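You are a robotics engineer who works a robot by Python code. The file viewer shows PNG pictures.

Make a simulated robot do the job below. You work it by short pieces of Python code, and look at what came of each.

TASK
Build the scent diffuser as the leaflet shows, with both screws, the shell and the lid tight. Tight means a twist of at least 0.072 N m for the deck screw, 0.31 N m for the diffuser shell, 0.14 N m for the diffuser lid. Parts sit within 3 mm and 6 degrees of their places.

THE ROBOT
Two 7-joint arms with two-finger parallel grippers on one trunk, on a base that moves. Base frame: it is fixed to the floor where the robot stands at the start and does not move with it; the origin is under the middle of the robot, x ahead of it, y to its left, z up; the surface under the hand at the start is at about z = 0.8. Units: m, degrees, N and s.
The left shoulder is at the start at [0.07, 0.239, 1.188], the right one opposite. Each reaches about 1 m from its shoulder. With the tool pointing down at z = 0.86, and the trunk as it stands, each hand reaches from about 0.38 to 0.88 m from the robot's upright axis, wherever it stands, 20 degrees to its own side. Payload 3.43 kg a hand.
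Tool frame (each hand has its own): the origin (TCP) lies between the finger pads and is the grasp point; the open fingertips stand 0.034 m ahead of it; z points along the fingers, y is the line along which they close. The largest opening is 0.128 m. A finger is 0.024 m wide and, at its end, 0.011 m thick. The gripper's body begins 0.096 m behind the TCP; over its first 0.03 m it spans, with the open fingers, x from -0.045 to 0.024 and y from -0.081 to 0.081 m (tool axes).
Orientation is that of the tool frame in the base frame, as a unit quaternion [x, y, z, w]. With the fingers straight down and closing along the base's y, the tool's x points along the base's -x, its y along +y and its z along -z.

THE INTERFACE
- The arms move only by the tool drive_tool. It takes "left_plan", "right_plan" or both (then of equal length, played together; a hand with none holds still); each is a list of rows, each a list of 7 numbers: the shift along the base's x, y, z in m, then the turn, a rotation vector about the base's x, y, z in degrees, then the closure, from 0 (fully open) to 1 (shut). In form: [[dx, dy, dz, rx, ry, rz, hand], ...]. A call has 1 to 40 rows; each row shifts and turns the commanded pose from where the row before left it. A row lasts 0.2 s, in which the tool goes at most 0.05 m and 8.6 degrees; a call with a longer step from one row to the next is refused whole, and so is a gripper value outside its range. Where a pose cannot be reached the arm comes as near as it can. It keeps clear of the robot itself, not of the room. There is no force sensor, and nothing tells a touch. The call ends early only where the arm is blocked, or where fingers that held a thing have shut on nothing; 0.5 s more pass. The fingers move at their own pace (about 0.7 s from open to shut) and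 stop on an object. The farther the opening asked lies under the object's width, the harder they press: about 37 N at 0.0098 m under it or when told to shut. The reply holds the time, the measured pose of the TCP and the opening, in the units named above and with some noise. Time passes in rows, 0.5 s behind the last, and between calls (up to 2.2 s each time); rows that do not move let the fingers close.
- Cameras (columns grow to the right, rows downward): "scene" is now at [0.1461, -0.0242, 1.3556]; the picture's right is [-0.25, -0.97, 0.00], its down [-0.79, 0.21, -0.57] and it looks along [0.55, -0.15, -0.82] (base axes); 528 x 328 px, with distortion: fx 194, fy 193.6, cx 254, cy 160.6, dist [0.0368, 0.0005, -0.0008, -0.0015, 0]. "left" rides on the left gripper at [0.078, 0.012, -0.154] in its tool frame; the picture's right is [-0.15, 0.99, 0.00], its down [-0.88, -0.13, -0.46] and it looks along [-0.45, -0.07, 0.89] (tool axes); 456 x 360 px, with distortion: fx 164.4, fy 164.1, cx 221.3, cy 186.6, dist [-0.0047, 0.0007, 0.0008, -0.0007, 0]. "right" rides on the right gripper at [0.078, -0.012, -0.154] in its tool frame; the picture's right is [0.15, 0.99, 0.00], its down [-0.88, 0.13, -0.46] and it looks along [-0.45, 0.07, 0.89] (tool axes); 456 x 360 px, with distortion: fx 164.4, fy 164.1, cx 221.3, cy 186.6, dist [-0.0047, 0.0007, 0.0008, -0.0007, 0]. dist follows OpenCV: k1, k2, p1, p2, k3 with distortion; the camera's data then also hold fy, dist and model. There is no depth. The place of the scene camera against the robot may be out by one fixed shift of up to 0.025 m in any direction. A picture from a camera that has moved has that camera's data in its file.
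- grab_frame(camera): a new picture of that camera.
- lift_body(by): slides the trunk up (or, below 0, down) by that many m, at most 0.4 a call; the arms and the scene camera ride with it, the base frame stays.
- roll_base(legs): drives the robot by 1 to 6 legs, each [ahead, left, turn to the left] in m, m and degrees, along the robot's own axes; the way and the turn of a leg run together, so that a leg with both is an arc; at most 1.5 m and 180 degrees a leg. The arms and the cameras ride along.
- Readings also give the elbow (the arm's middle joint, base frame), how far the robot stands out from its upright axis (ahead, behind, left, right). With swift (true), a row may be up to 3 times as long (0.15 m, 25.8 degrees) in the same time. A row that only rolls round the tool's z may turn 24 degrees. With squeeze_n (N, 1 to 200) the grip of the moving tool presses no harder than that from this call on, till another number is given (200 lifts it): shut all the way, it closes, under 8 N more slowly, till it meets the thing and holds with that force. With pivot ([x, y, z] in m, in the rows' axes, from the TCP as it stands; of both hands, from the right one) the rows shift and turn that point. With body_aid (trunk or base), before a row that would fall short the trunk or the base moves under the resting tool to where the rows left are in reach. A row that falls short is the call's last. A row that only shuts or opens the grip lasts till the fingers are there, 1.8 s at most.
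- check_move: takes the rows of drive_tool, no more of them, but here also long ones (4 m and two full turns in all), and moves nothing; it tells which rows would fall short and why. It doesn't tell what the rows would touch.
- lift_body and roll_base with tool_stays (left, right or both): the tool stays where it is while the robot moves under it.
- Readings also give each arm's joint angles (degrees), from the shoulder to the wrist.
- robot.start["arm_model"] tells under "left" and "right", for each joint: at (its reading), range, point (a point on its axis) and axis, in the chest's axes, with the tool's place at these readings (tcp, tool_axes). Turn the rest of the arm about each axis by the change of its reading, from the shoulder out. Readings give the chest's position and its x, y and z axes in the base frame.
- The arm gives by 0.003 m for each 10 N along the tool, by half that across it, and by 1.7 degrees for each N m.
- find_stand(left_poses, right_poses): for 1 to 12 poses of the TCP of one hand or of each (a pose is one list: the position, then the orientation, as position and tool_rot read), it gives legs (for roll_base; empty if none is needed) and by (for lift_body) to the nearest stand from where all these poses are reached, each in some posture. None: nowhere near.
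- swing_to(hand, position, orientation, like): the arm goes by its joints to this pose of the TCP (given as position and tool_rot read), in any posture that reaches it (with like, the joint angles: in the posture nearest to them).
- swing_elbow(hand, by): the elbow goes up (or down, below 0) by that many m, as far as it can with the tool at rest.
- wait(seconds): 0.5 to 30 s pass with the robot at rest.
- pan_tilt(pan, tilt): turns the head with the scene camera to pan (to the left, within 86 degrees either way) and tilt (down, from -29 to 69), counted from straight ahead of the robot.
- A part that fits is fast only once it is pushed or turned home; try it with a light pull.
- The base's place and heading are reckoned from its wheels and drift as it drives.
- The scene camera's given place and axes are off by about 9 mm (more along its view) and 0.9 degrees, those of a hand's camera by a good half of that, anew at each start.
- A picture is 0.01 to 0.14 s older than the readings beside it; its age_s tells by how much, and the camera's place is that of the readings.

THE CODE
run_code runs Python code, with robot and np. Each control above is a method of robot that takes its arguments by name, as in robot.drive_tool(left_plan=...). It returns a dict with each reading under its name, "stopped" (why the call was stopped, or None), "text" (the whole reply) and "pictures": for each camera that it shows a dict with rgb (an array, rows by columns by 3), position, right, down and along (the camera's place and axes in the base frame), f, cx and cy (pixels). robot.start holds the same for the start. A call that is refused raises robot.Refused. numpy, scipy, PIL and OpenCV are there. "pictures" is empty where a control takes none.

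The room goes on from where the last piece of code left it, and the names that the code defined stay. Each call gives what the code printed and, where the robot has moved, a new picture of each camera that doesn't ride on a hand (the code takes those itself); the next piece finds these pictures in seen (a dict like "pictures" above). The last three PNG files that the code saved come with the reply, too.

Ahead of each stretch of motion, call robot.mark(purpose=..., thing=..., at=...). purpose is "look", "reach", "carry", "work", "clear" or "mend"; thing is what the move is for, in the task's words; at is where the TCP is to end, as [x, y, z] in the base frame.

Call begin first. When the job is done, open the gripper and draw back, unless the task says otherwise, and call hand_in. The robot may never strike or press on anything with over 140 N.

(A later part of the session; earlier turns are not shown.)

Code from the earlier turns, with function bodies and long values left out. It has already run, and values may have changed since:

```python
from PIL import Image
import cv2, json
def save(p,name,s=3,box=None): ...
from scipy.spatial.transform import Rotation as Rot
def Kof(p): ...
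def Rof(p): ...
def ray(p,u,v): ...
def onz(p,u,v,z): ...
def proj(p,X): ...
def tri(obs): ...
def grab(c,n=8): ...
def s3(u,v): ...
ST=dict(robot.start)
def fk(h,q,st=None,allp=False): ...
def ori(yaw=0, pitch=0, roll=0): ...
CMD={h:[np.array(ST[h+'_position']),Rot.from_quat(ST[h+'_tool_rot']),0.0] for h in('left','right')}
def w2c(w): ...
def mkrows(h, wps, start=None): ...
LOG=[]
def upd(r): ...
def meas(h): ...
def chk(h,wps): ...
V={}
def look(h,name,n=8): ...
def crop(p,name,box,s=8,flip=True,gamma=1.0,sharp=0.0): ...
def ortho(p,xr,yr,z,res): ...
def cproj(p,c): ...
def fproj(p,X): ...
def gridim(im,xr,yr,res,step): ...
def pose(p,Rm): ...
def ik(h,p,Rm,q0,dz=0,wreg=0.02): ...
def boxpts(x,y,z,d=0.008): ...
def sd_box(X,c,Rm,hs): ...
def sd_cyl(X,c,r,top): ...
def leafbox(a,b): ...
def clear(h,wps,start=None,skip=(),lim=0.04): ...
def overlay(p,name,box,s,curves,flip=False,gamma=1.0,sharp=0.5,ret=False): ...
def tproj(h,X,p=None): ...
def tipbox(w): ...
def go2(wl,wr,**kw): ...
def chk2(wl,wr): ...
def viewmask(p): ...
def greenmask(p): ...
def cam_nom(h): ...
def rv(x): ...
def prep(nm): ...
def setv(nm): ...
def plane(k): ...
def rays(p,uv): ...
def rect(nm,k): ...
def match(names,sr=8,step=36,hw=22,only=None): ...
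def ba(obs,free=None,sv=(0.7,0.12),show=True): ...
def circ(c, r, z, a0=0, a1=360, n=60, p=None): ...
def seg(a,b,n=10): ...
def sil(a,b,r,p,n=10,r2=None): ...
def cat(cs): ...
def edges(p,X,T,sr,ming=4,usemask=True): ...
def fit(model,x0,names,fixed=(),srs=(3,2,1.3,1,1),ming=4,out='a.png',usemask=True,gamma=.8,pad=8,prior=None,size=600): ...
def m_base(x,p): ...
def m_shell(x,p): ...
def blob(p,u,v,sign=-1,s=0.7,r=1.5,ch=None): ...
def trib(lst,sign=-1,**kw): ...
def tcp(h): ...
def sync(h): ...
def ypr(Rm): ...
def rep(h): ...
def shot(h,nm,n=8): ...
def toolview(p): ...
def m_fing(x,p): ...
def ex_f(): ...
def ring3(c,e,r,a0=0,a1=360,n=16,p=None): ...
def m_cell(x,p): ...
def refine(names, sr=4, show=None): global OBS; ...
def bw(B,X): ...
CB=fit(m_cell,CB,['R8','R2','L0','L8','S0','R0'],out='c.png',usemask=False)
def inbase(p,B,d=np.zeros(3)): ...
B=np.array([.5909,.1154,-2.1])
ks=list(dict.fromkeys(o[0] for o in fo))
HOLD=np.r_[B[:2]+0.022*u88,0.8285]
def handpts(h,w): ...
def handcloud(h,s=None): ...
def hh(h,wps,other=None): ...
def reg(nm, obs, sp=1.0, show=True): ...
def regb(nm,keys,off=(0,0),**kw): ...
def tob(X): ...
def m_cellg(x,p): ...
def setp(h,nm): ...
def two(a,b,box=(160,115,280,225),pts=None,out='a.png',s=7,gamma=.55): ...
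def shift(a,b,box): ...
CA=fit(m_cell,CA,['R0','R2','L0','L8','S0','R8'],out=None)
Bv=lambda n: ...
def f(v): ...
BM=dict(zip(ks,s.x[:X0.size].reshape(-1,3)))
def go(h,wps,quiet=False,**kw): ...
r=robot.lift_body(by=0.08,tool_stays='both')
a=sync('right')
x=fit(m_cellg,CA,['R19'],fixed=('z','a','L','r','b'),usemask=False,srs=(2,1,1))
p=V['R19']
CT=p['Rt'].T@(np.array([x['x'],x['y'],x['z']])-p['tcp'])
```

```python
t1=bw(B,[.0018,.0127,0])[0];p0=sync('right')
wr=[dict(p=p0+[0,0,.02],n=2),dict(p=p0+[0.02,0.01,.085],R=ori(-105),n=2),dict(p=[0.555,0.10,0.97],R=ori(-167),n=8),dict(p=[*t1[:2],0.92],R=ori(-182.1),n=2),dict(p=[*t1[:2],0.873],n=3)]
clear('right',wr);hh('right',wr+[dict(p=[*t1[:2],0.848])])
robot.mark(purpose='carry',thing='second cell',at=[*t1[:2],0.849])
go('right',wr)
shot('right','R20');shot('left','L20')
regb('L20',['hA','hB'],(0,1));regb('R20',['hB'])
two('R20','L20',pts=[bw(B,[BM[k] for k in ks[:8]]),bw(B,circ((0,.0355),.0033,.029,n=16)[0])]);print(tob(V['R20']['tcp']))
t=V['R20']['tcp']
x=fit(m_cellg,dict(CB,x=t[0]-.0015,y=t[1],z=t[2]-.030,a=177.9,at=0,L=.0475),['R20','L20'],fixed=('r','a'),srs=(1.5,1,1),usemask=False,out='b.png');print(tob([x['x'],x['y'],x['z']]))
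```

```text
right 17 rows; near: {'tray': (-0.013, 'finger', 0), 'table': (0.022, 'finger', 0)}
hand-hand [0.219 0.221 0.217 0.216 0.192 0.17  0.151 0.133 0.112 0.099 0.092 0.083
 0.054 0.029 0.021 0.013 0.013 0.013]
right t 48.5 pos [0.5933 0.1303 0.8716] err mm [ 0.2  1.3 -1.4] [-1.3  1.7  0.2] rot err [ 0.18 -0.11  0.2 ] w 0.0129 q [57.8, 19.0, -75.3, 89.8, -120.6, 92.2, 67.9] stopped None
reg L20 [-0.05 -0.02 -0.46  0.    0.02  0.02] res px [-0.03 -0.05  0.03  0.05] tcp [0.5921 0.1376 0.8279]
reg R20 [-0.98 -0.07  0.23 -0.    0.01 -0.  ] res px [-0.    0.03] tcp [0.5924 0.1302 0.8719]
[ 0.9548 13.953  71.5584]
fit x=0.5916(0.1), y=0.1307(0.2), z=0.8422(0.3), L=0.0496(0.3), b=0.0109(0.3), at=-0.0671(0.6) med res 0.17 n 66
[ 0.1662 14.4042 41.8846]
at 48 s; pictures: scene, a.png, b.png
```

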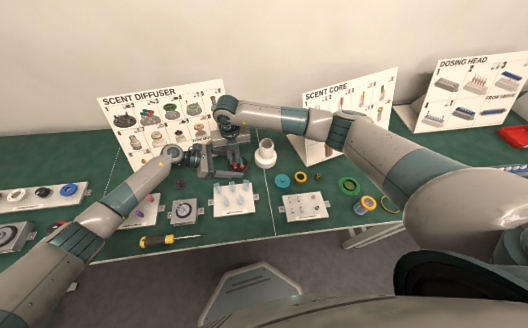

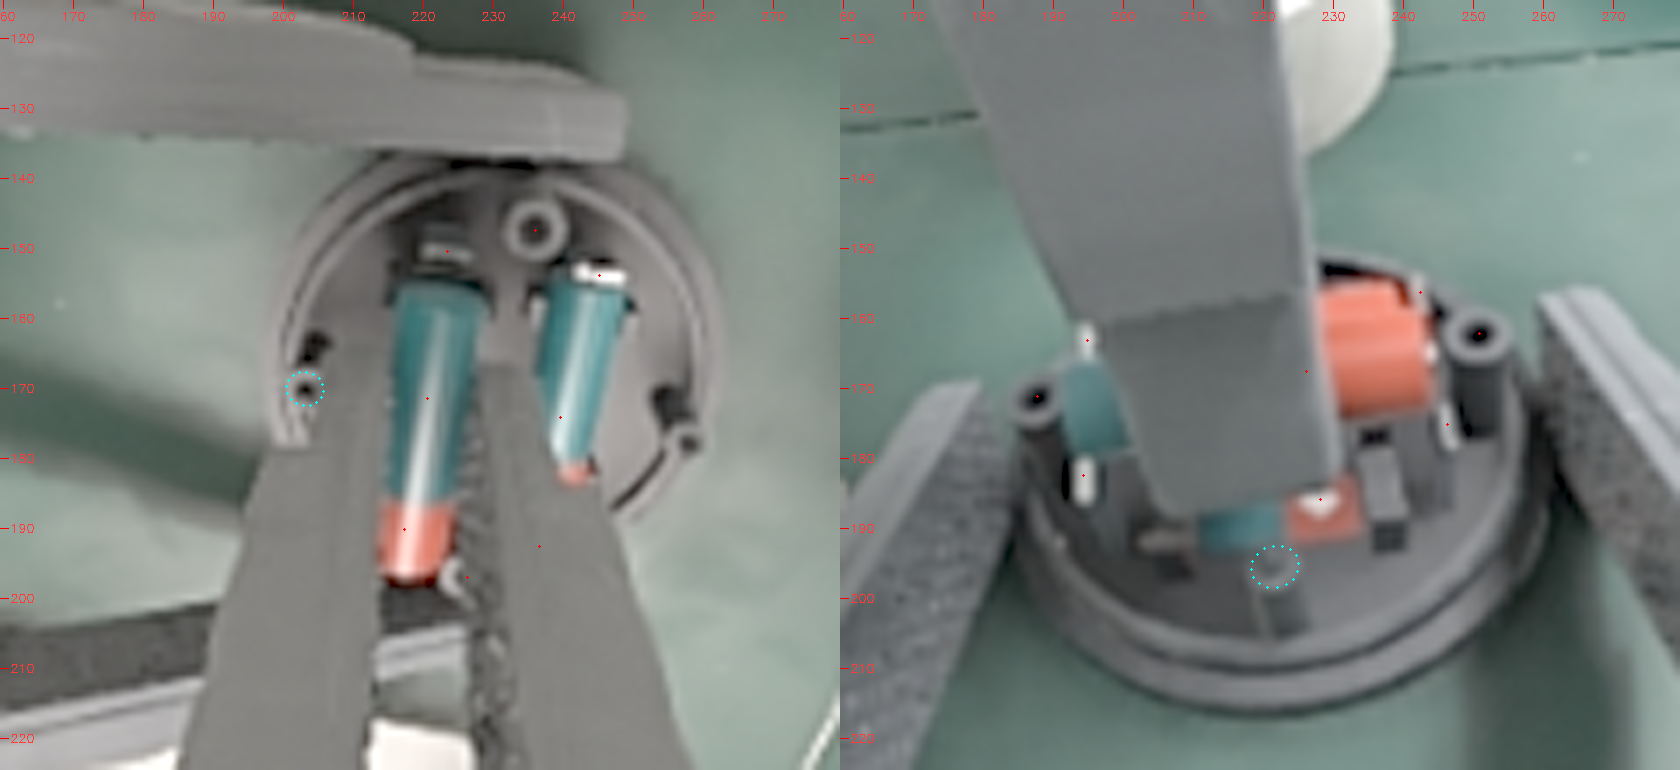

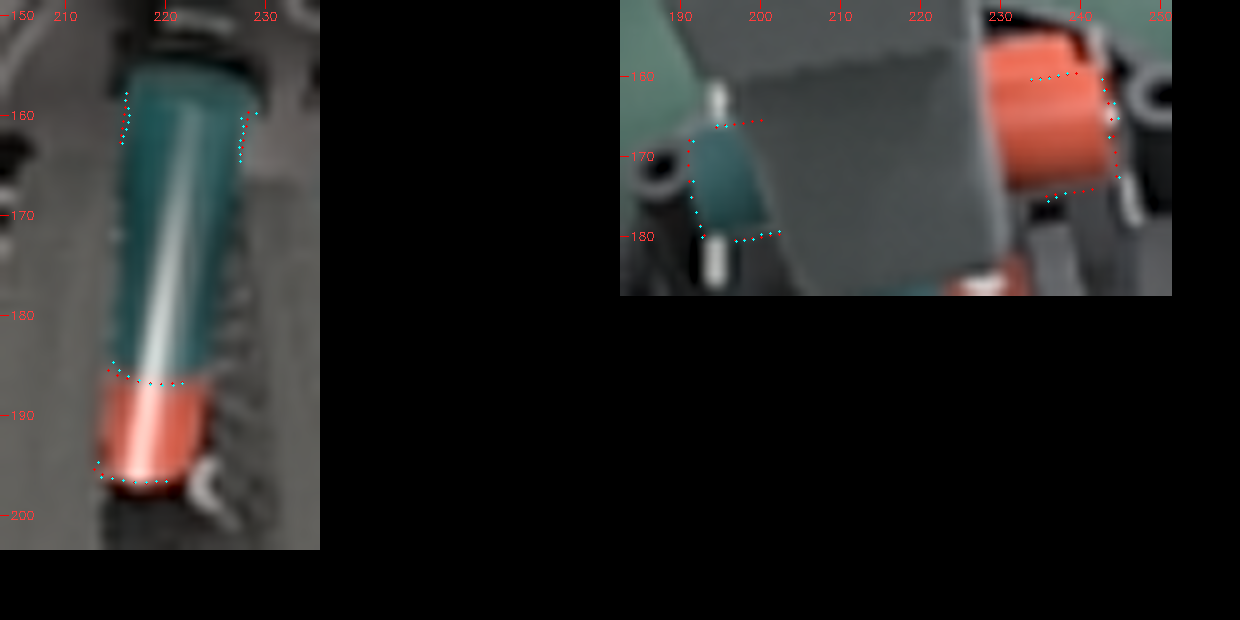

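```python
setp('right','R20');c=CMD['right'][0]+[.0003,-.0017,0]
go('right',[dict(p=[c[0],c[1],.867],n=2),dict(p=[c[0],c[1],.858],n=3)])
shot('right','R21');shot('left','L21')
regb('L21',['hA','hB'],(0,1));regb('R21',['hB'])
two('R21','L21');print(tob(V['R21']['tcp']))
```

```text
right t 49.9 pos [0.5926 0.1279 0.8594] err mm [-0.1 -0.6  1.4] [-0.2 -0.6  0.1] rot err [ 0.07 -0.02  0.06] w 0.0129 q [56.9, 18.9, -75.8, 88.5, -121.4, 90.8, 67.2] stopped None
reg L21 [-0.2  -0.71 -1.04  0.    0.01  0.  ] res px [-0.08 -0.    0.08  0.  ] tcp [0.592  0.137  0.8272]
reg R21 [ 0.14  1.69 -0.25  0.01  0.    0.01] res px [-0.04 -0.01] tcp [0.5927 0.1296 0.8591]
[ 1.3308 13.3082 58.8204]
at 50 s; pictures: scene, a.png
```

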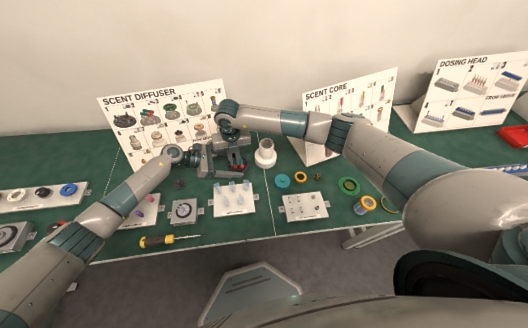

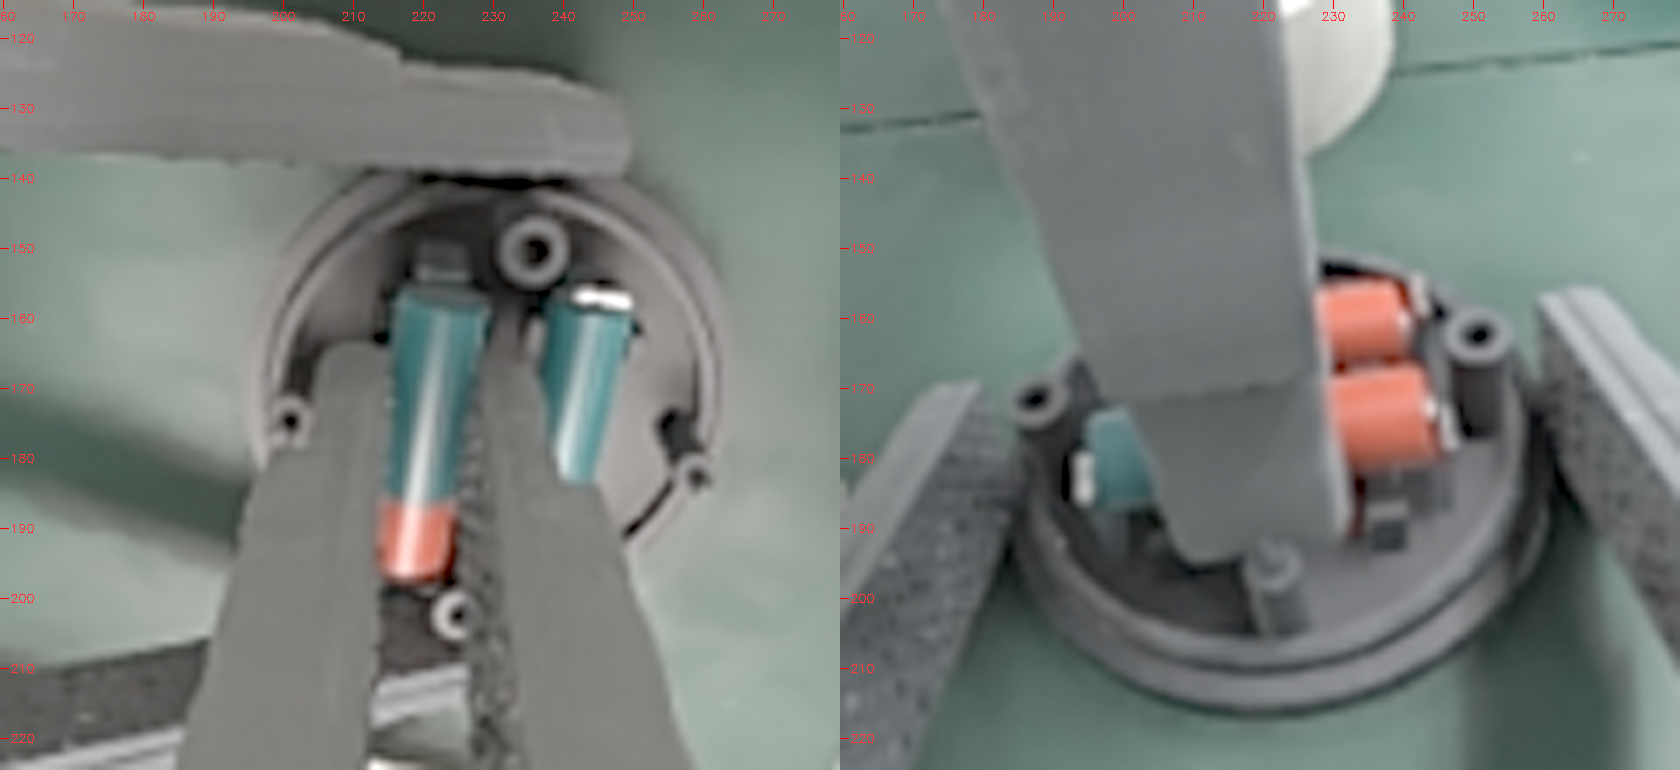

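```python
c=CMD['right'][0]+[0,.0005,0]
robot.mark(purpose='work',thing='second cell',at=[c[0],c[1],0.849])
go('right',[dict(p=[c[0],c[1],.843],n=5)])
shot('right','R22');shot('left','L22');regb('R22',['hB']);print(tob(V['R22']['tcp']))
assert V['R22']['tcp'][2]<.851
go('right',[dict(p=[c[0],c[1]+.0004,.8505],n=3)])
shot('right','R23');shot('left','L23');regb('R23',['hB']);print(tob(V['R23']['tcp']))
print('cell',shift('L22','L23',(234,170,245,187)));two('R23','L23')
```

```text
right t 51.2 pos [0.5927 0.1279 0.8493] err mm [ 0.1 -1.1  6.3] [0.7 0.3 5.7] rot err [ 0.16 -0.11  0.13] w 0.0129 q [56.3, 18.5, -76.1, 87.3, -122.1, 89.8, 66.6] stopped None
reg R22 [ 0.35  2.1  -0.38  0.01  0.    0.01] res px [-0.05 -0.02] tcp [0.5931 0.13   0.8489]
[ 1.699  13.7773 48.6457]
right t 52.1 pos [0.5929 0.1283 0.8495] err mm [ 0.3 -1.1 -1. ] [ 0.9  0.3 -1.6] rot err [ 0.14 -0.07  0.16] w 0.0129 q [56.4, 18.6, -76.2, 87.5, -122.0, 89.9, 66.8] stopped None
reg R23 [ 0.35  1.79 -0.34  0.01  0.    0.01] res px [-0.04 -0.02] tcp [0.5933 0.1301 0.8491]
[ 1.8798 13.8919 48.8459]
cell (array([-0.17, -0.03]), 0.999)
at 52 s; pictures: scene, a.png
```

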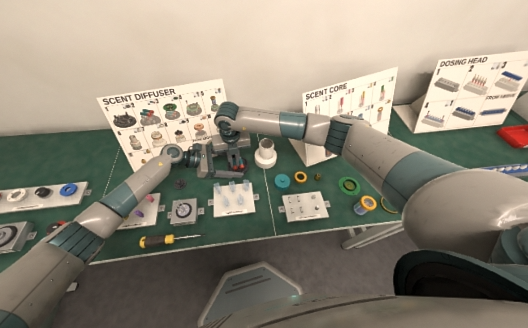

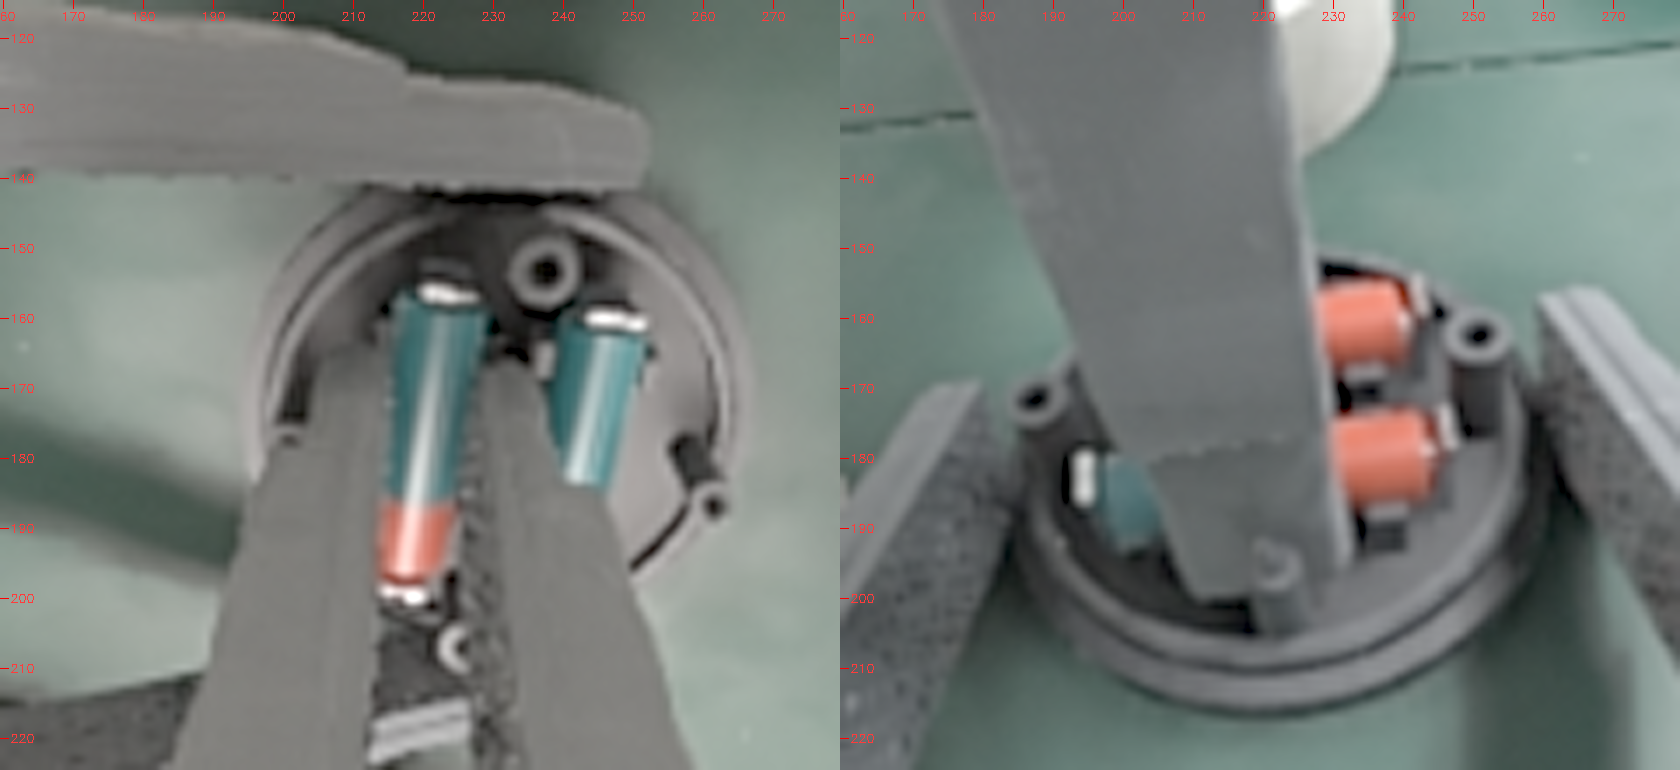

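```python
c=CMD['right'][0].copy()
robot.mark(purpose='clear',thing='second cell',at=[c[0],c[1],0.90])
CMD['right'][2]=w2c(.016)
go('right',[dict(p=c+[0,-.0004,-.001],n=1),dict(n=2),dict(p=c+[0,-.0007,.008],n=2),dict(p=c+[0,-.002,.03],n=2),dict(p=c+[0,-.01,.06],n=1)])
shot('right','R24');shot('left','L24');regb('L24',['hA','hB'],(0,1));regb('R24',['hB'])
two('R24','L24',out='c.png')
for yb in(.0136,-.0136):
    t=bw(B,[.0005,yb,.019])[0];x=fit(m_cell,dict(CB,x=t[0],y=t[1],z=t[2],a=177.9,at=0),['L24'],fixed=('r','a','y','L','b'),srs=(1,1),out=None);print(tob([x['x'],x['y'],x['z']]))
def m_deck(x,p):
    c=(x['x'],x['y']);low=(p['position'][2]-x['z0'])<np.linalg.norm(p['position'][:2]-c)*.7;z0=x['z0']
    return [circ(c,x['r'],z0+x['t'],*((-125,125) if low else(0,360)),40,p),circ(c,x['rs'],z0+x['t'],-70,70,16,p),circ(c,x['rs'],z0+x['h'],110,250,16,p)]
DK=fit(m_deck,dict(x=.39,y=-.292,z0=.8003,r=.04,t=.002,rs=.023,h=.012),['R0','R2','L0','L8','L4','S0'],fixed=('z0',),gamma=.7)
```

```text
right t 54.1 pos [0.5931 0.1196 0.9107] err mm [0.4 0.2 0.2] [ 0.2  2.1 -0.7] rot err [ 0.27 -0.2  -0.16] w 0.0159 q [60.1, 20.6, -73.6, 93.3, -117.9, 95.5, 69.4] stopped None
reg L24 [ 0.27 -1.26  0.16  0.    0.    0.  ] res px [-0.05 -0.01  0.04 -0.01] tcp [0.5921 0.1373 0.8274]
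reg R24 [-0.28  0.3   0.04  0.    0.    0.  ] res px [-0.01  0.01] tcp [0.5928 0.1199 0.9107]
fit x=0.5919(0.1), z=0.8205(0.2), at=-0.3019(0.7) med res 0.11 n 57
[ 0.529  13.6011 20.1697]
fit x=0.5909(0.1), z=0.8202(0.2), at=0.0237(0.8) med res 0.23 n 47
[  0.4752 -13.6009  19.9384]
fit x=0.3900(0.1), y=-0.2916(0.1), r=0.0405(0.1), t=0.0032(0.1), rs=0.0235(0.1), h=0.0121(0.3) med res 0.1 n 427
at 54 s; pictures: scene, c.png, a.png
```

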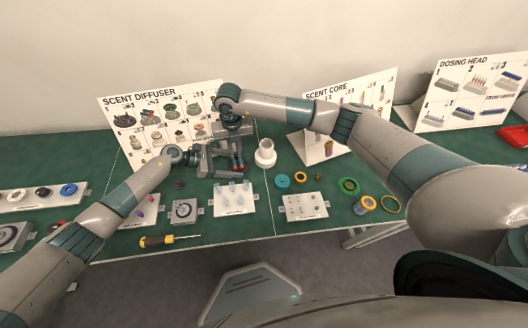

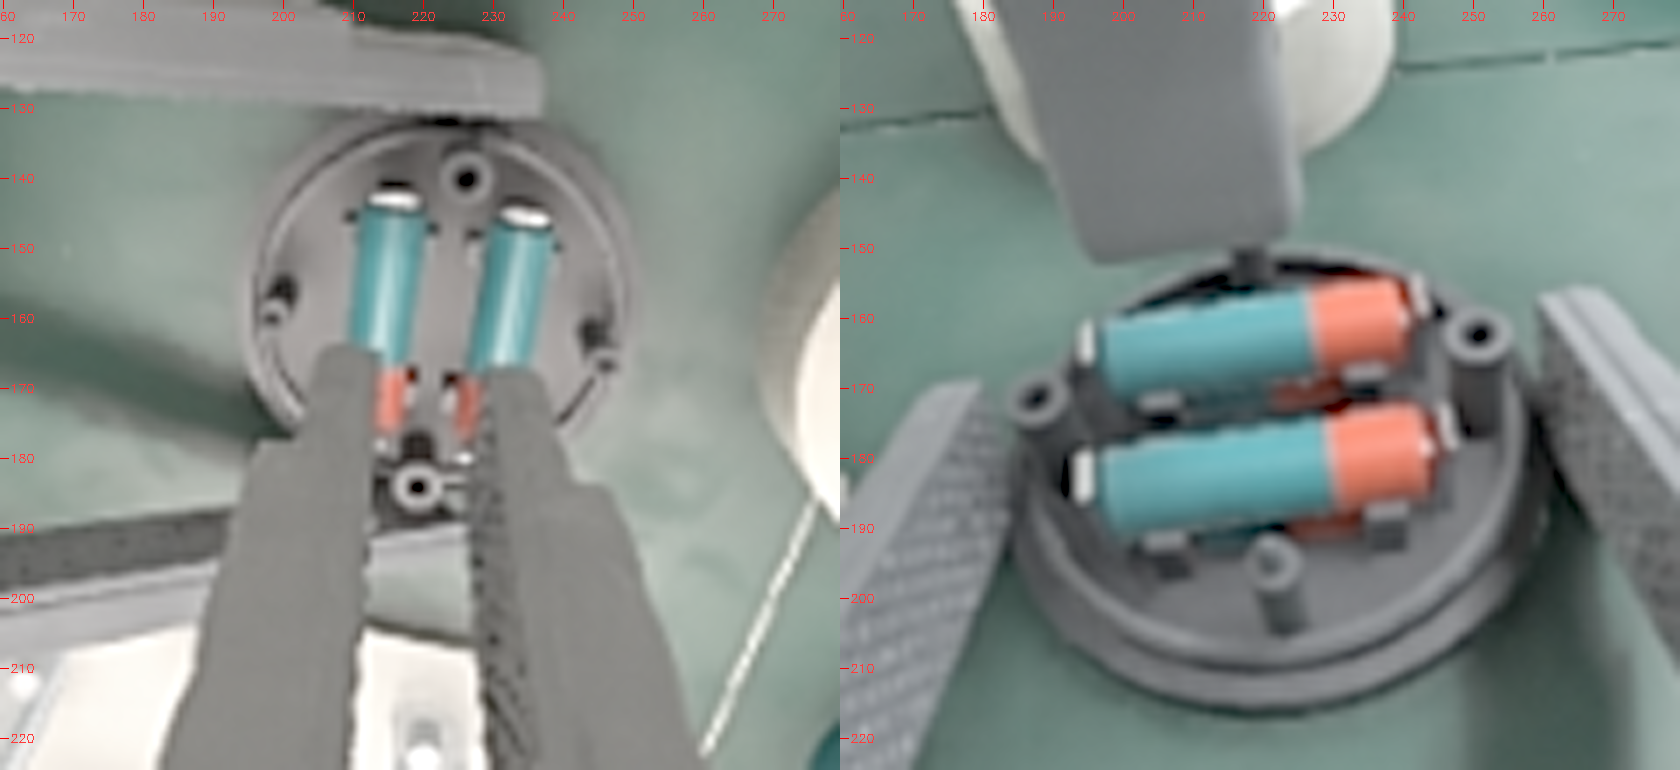

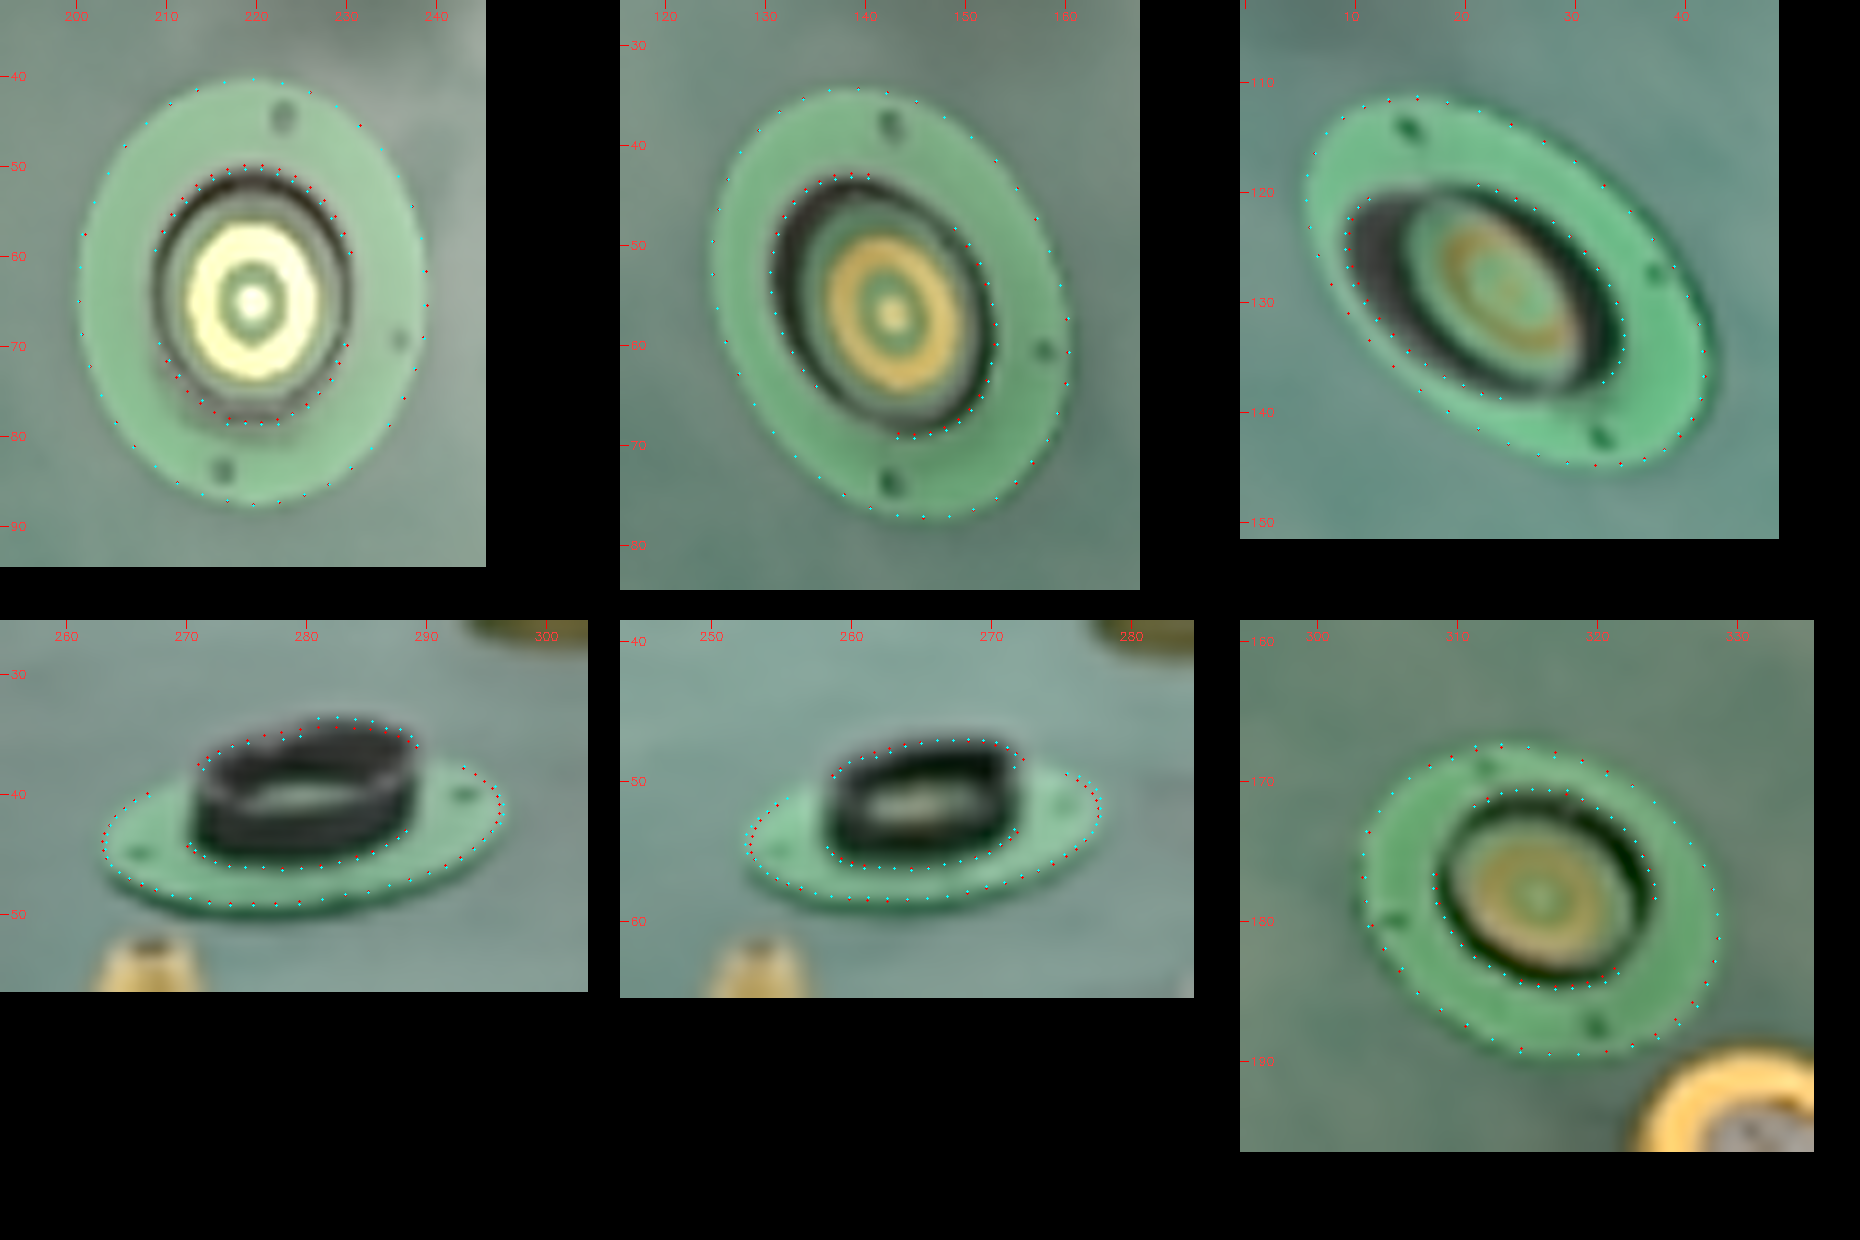

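```python
dA=trib([('R0',223,44.5),('R2',142.4,37.8),('L0',15,114.2)]);dB=trib([('R0',216.3,84),('R2',142.6,73.8),('L0',32.3,142.3)]);dP=trib([('R0',236,69.4),('R2',158,60.6),('L0',37.3,127.4)])
print((dA+dB)/2,np.linalg.norm(dA-dB),np.degrees(np.arctan2(*(dB-dA)[1::-1])),dP-(dA+dB)/2)
def leafview(nm,k,ar,br,res=0.0003):
    p=V[nm];o,Rm=plane(k);a=np.arange(ar[1],ar[0],-res);b=np.arange(br[1],br[0],-res);Bb,A=np.meshgrid(b,a,indexing='ij')
    uv=fproj(p,o+A.reshape(-1,1)*Rm[:,0]+Bb.reshape(-1,1)*Rm[:,1]).reshape(*A.shape,2).astype(np.float32);f=p['flt'];f=f+(f-cv2.GaussianBlur(f,(0,0),1))
    return np.clip(cv2.remap(f,uv[...,0],uv[...,1],cv2.INTER_CUBIC),0,255).astype(np.uint8)
Image.fromarray(np.vstack([leafview(n,'LL',(-.21,.21),(.02,.125)) for n in('L1','L3','R3','L4')])).save('a.png')
```

```text
[ 0.3552 -0.2897  0.8036] [0.12 0.15 0.26]
[ 0.4242 -0.2942  0.8033] [0.29 0.39 0.18]
[ 0.3922 -0.2567  0.8032] [0.18 0.2  0.08]
[ 0.3897 -0.292   0.8034] 0.06907536610682041 -3.7190500465693446 [ 0.0025  0.0353 -0.0002]
at 54 s; pictures: a.png
```

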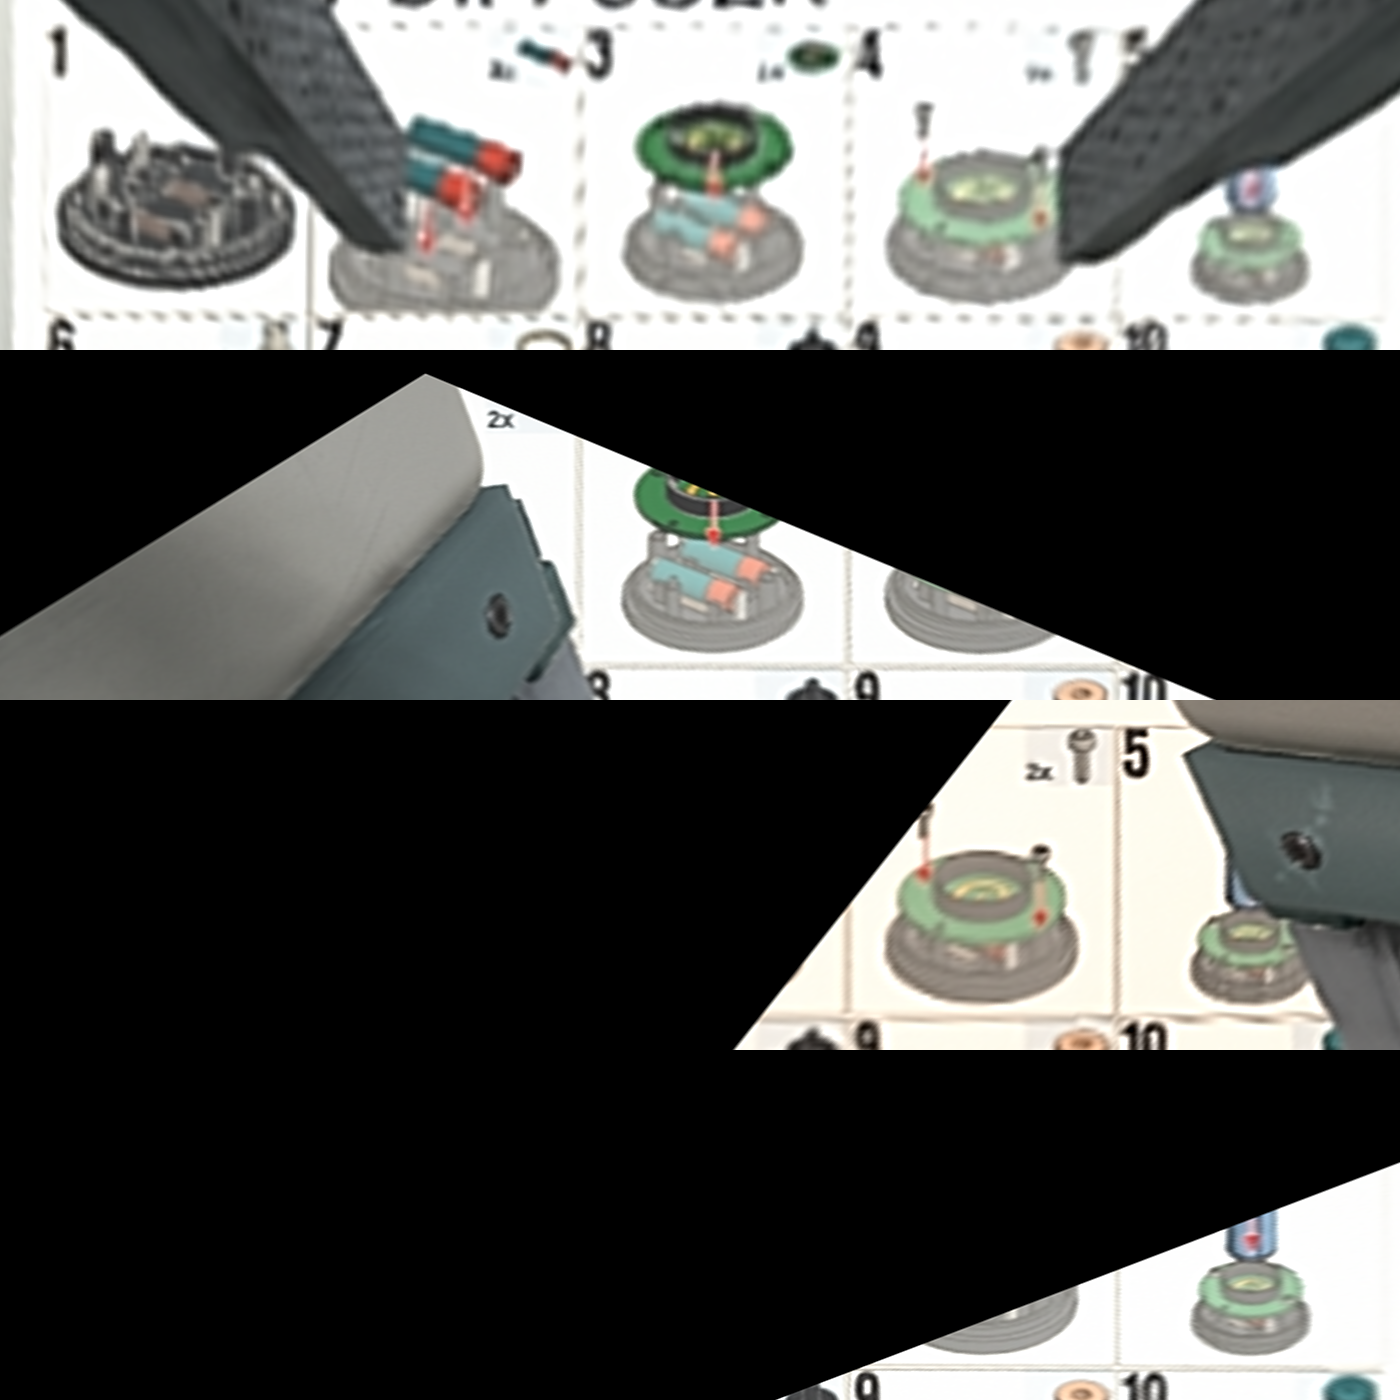

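```python
sync('right');D0=np.array([.3898,-.2918])
wr=[dict(p=[.58,.11,.95],n=1),dict(p=[0.54,0.06,0.98],R=ori(-176),n=2,c=w2c(.035)),dict(p=[0.40,-0.26,0.95],R=ori(-156),n=8,c=w2c(.06)),dict(p=[*D0,0.872],R=ori(-153.7),n=3)]
clear('right',wr+[dict(p=[*D0,.8385])]);hh('right',wr)
robot.mark(purpose='reach',thing='deck',at=[*D0,0.8385])
go('right',wr)
shot('right','R25');shot('left','L25')
x=fit(m_deck,DK,['R25'],fixed=('z0','t','h'),gamma=.7,size=900,pad=15);print(V['R25']['tcp']);save(V['R25'],'b.png',3,(0,0,456,260))
```

```text
right 15 rows; near: {'neck': (0.039, 'finger', 3), 'table': (0.005, 'finger', 14)}
hand-hand [0.063 0.089 0.112 0.129 0.149 0.176 0.209 0.244 0.283 0.322 0.363 0.368
 0.375 0.382]
right t 57.4 pos [ 0.3897 -0.2931  0.8721] err mm [-0.1 -1.3  0.1] [ 0.5 -2.5  1.8] rot err [-0.12  0.14  0.09] w 0.0597 q [43.8, 80.6, -76.3, 119.3, -113.4, 66.4, 16.4] stopped None
fit x=0.3898(0.1), y=-0.2905(0.1), r=0.0401(0.1), rs=0.0227(0.2) med res 0.1 n 64
[ 0.3897 -0.2931  0.8721]
at 57 s; pictures: scene, a.png, b.png
```

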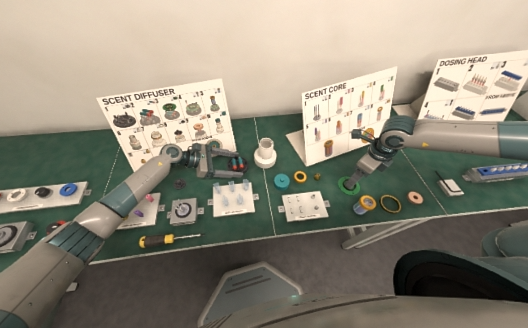

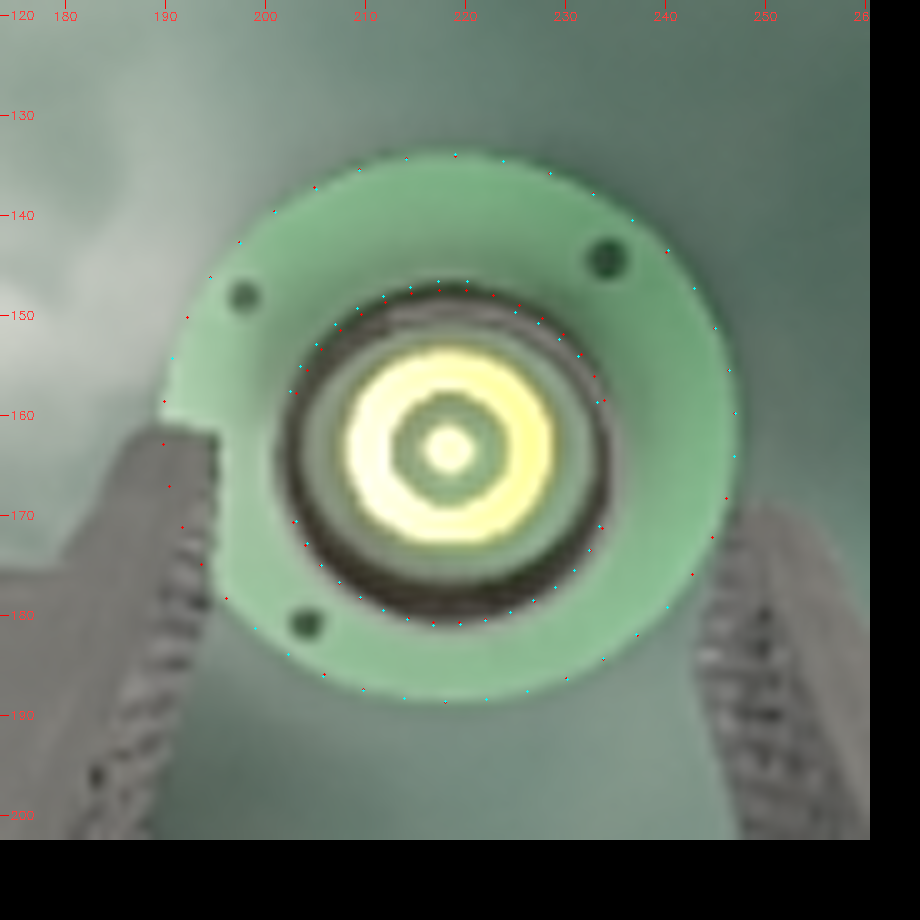

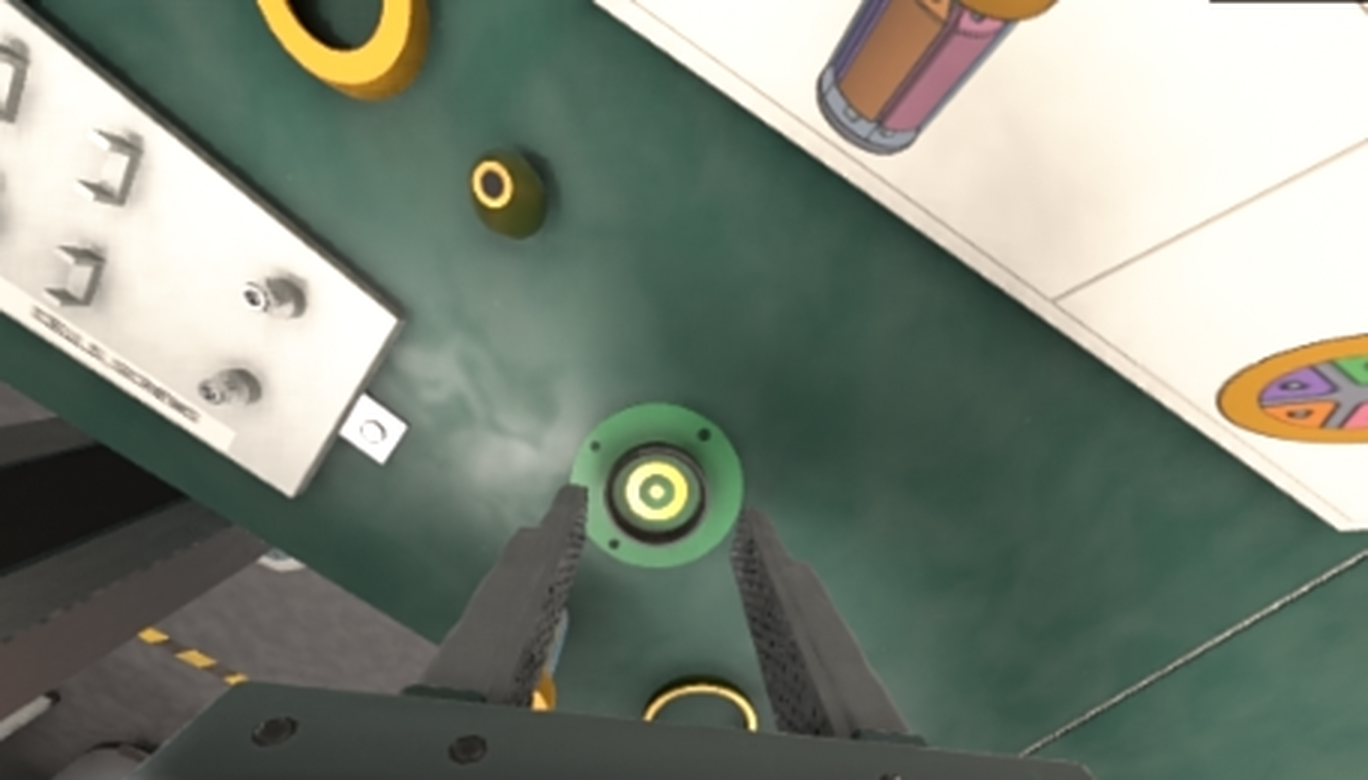

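```python
sync('right')
go('right',[dict(p=[x['x'],x['y'],.845],R=ori(-153.7),n=2),dict(p=[x['x'],x['y'],.8383],n=2)])
go('right',[dict(c=1,n=1)],squeeze_n=25)
p=shot('right','R26')
def intool(p,X): return (np.atleast_2d(X)-p['tcp'])@p['Rt']
hs=[onz(p,*blob(p,*fproj(p,d)[0],-1,s=1,r=3),.8033) for d in(dA,dB,dP)];print(hs,intool(p,hs))
x=fit(m_deck,DK,['R26'],fixed=('z0','t','h'),gamma=.7,size=900,pad=15);print(intool(p,[x['x'],x['y'],.8033]))
```

```text
right t 58.6 pos [ 0.3895 -0.2901  0.839 ] err mm [-0.4  0.4  0.7] [ 0.6 -0.3  0.4] rot err [-0.19  0.19 -0.01] w 0.0597 q [43.6, 77.9, -80.5, 116.2, -116.5, 62.9, 17.6] stopped None
right t 59.5 pos [ 0.3894 -0.2902  0.8386] err mm [-0.5  0.3  0.3] [ 0.4 -0.3  0.1] rot err [-0.12  0.11 -0.01] w 0.0466 q [43.5, 78.0, -80.5, 116.2, -116.5, 62.7, 17.6] stopped None
[array([ 0.3544, -0.2881,  0.8033]), array([ 0.4238, -0.2927,  0.8033]), array([ 0.3907, -0.2553,  0.8033])] [[-0.0304 -0.0175  0.0354]
 [ 0.0298  0.0174  0.0353]
 [ 0.0168 -0.0308  0.0352]]
fit x=0.3894(0.1), y=-0.2906(0.2), r=0.0404(0.2), rs=0.0235(0.1) med res 0.12 n 48
[[-0.      0.0002  0.0353]]
at 60 s; pictures: scene, a.png
```

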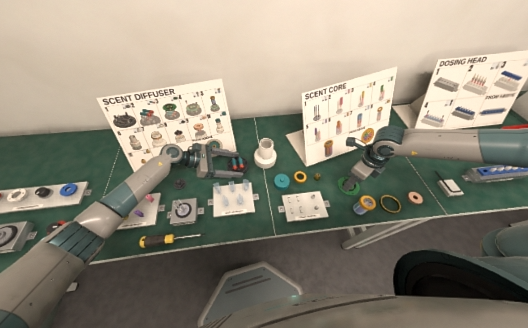

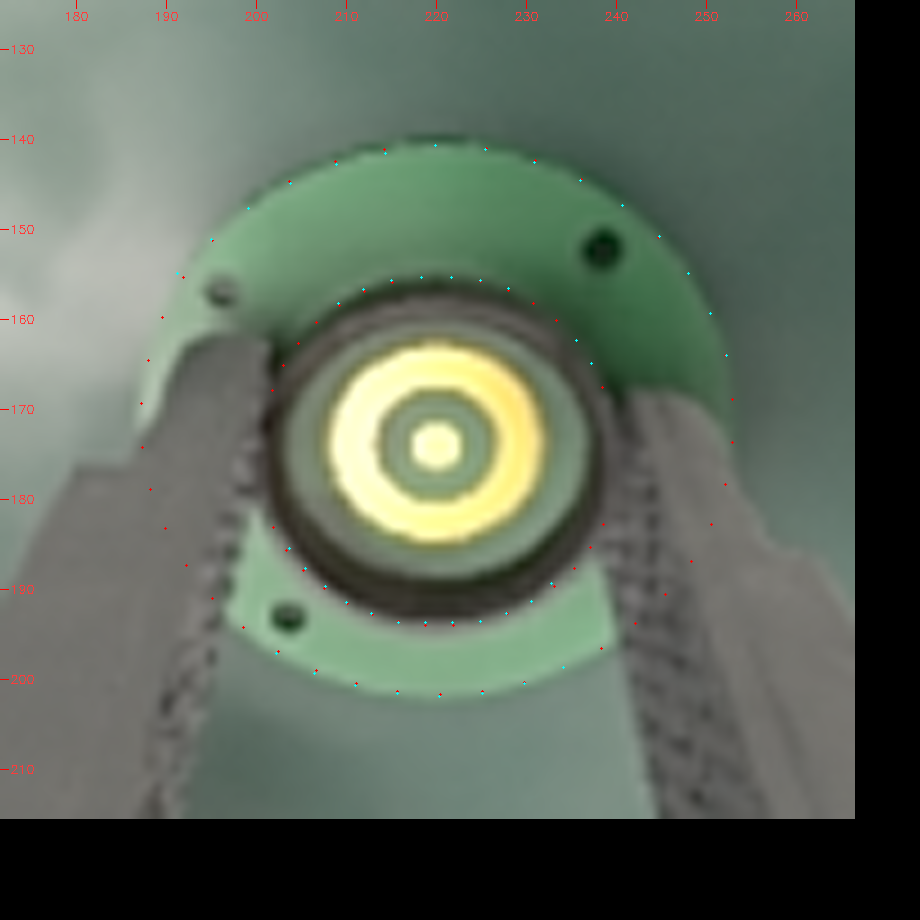

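```python
DT=intool(p,hs);p0=sync('right')
wr=[dict(p=p0+[0,0,.03],n=2),dict(p=p0+[0.01,0.03,.11],n=2),dict(p=[0.53,0.06,0.985],R=ori(-152),n=8),dict(p=[.585,.112,0.965],n=2),dict(p=[*B[:2],0.912],n=3)]
clear('right',wr);hh('right',wr+[dict(p=[*B[:2],0.866])])
robot.mark(purpose='carry',thing='deck',at=[*B[:2],0.868])
go('right',wr)
shot('right','R27');shot('left','L27')
regb('L27',['hA','hB'],(0,.5));regb('R27',['hB'])
two('R27','L27',pts=[bw(B,[BM[k] for k in ks[:2]]),V['R27']['tcp']+DT@V['R27']['Rt'].T],box=(160,95,280,215));print(tob(V['R27']['tcp']),ypr(Rot.from_matrix(V['R27']['Rt'])))
```

```text
right 17 rows; near: {'table': (0.012, 'finger', 0)}
hand-hand [0.376 0.382 0.376 0.368 0.328 0.288 0.25  0.214 0.182 0.154 0.131 0.113
 0.09  0.061 0.058 0.046 0.032 0.02  0.019]
right t 63.5 pos [0.5916 0.1159 0.9104] err mm [ 0.7 -0.4 -1.6] [ 0.6  0.3 -1.2] rot err [ 0.28 -0.31 -0.24] w 0.0466 q [63.7, 22.1, -79.3, 94.1, -114.6, 91.4, 41.4] stopped None
reg L27 [-1.79 -3.41 -0.85  0.   -0.04 -0.06] res px [-0.13  0.12  0.17 -0.18] tcp [0.5917 0.136  0.8263]
reg R27 [-2.54  0.95  0.09  0.01  0.04  0.01] res px [-0.07  0.04] tcp [0.5891 0.1168 0.9105]
[ -1.8644   0.4809 110.22  ] [-152.23   -0.38   -0.13]
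at 64 s; pictures: scene, a.png
```

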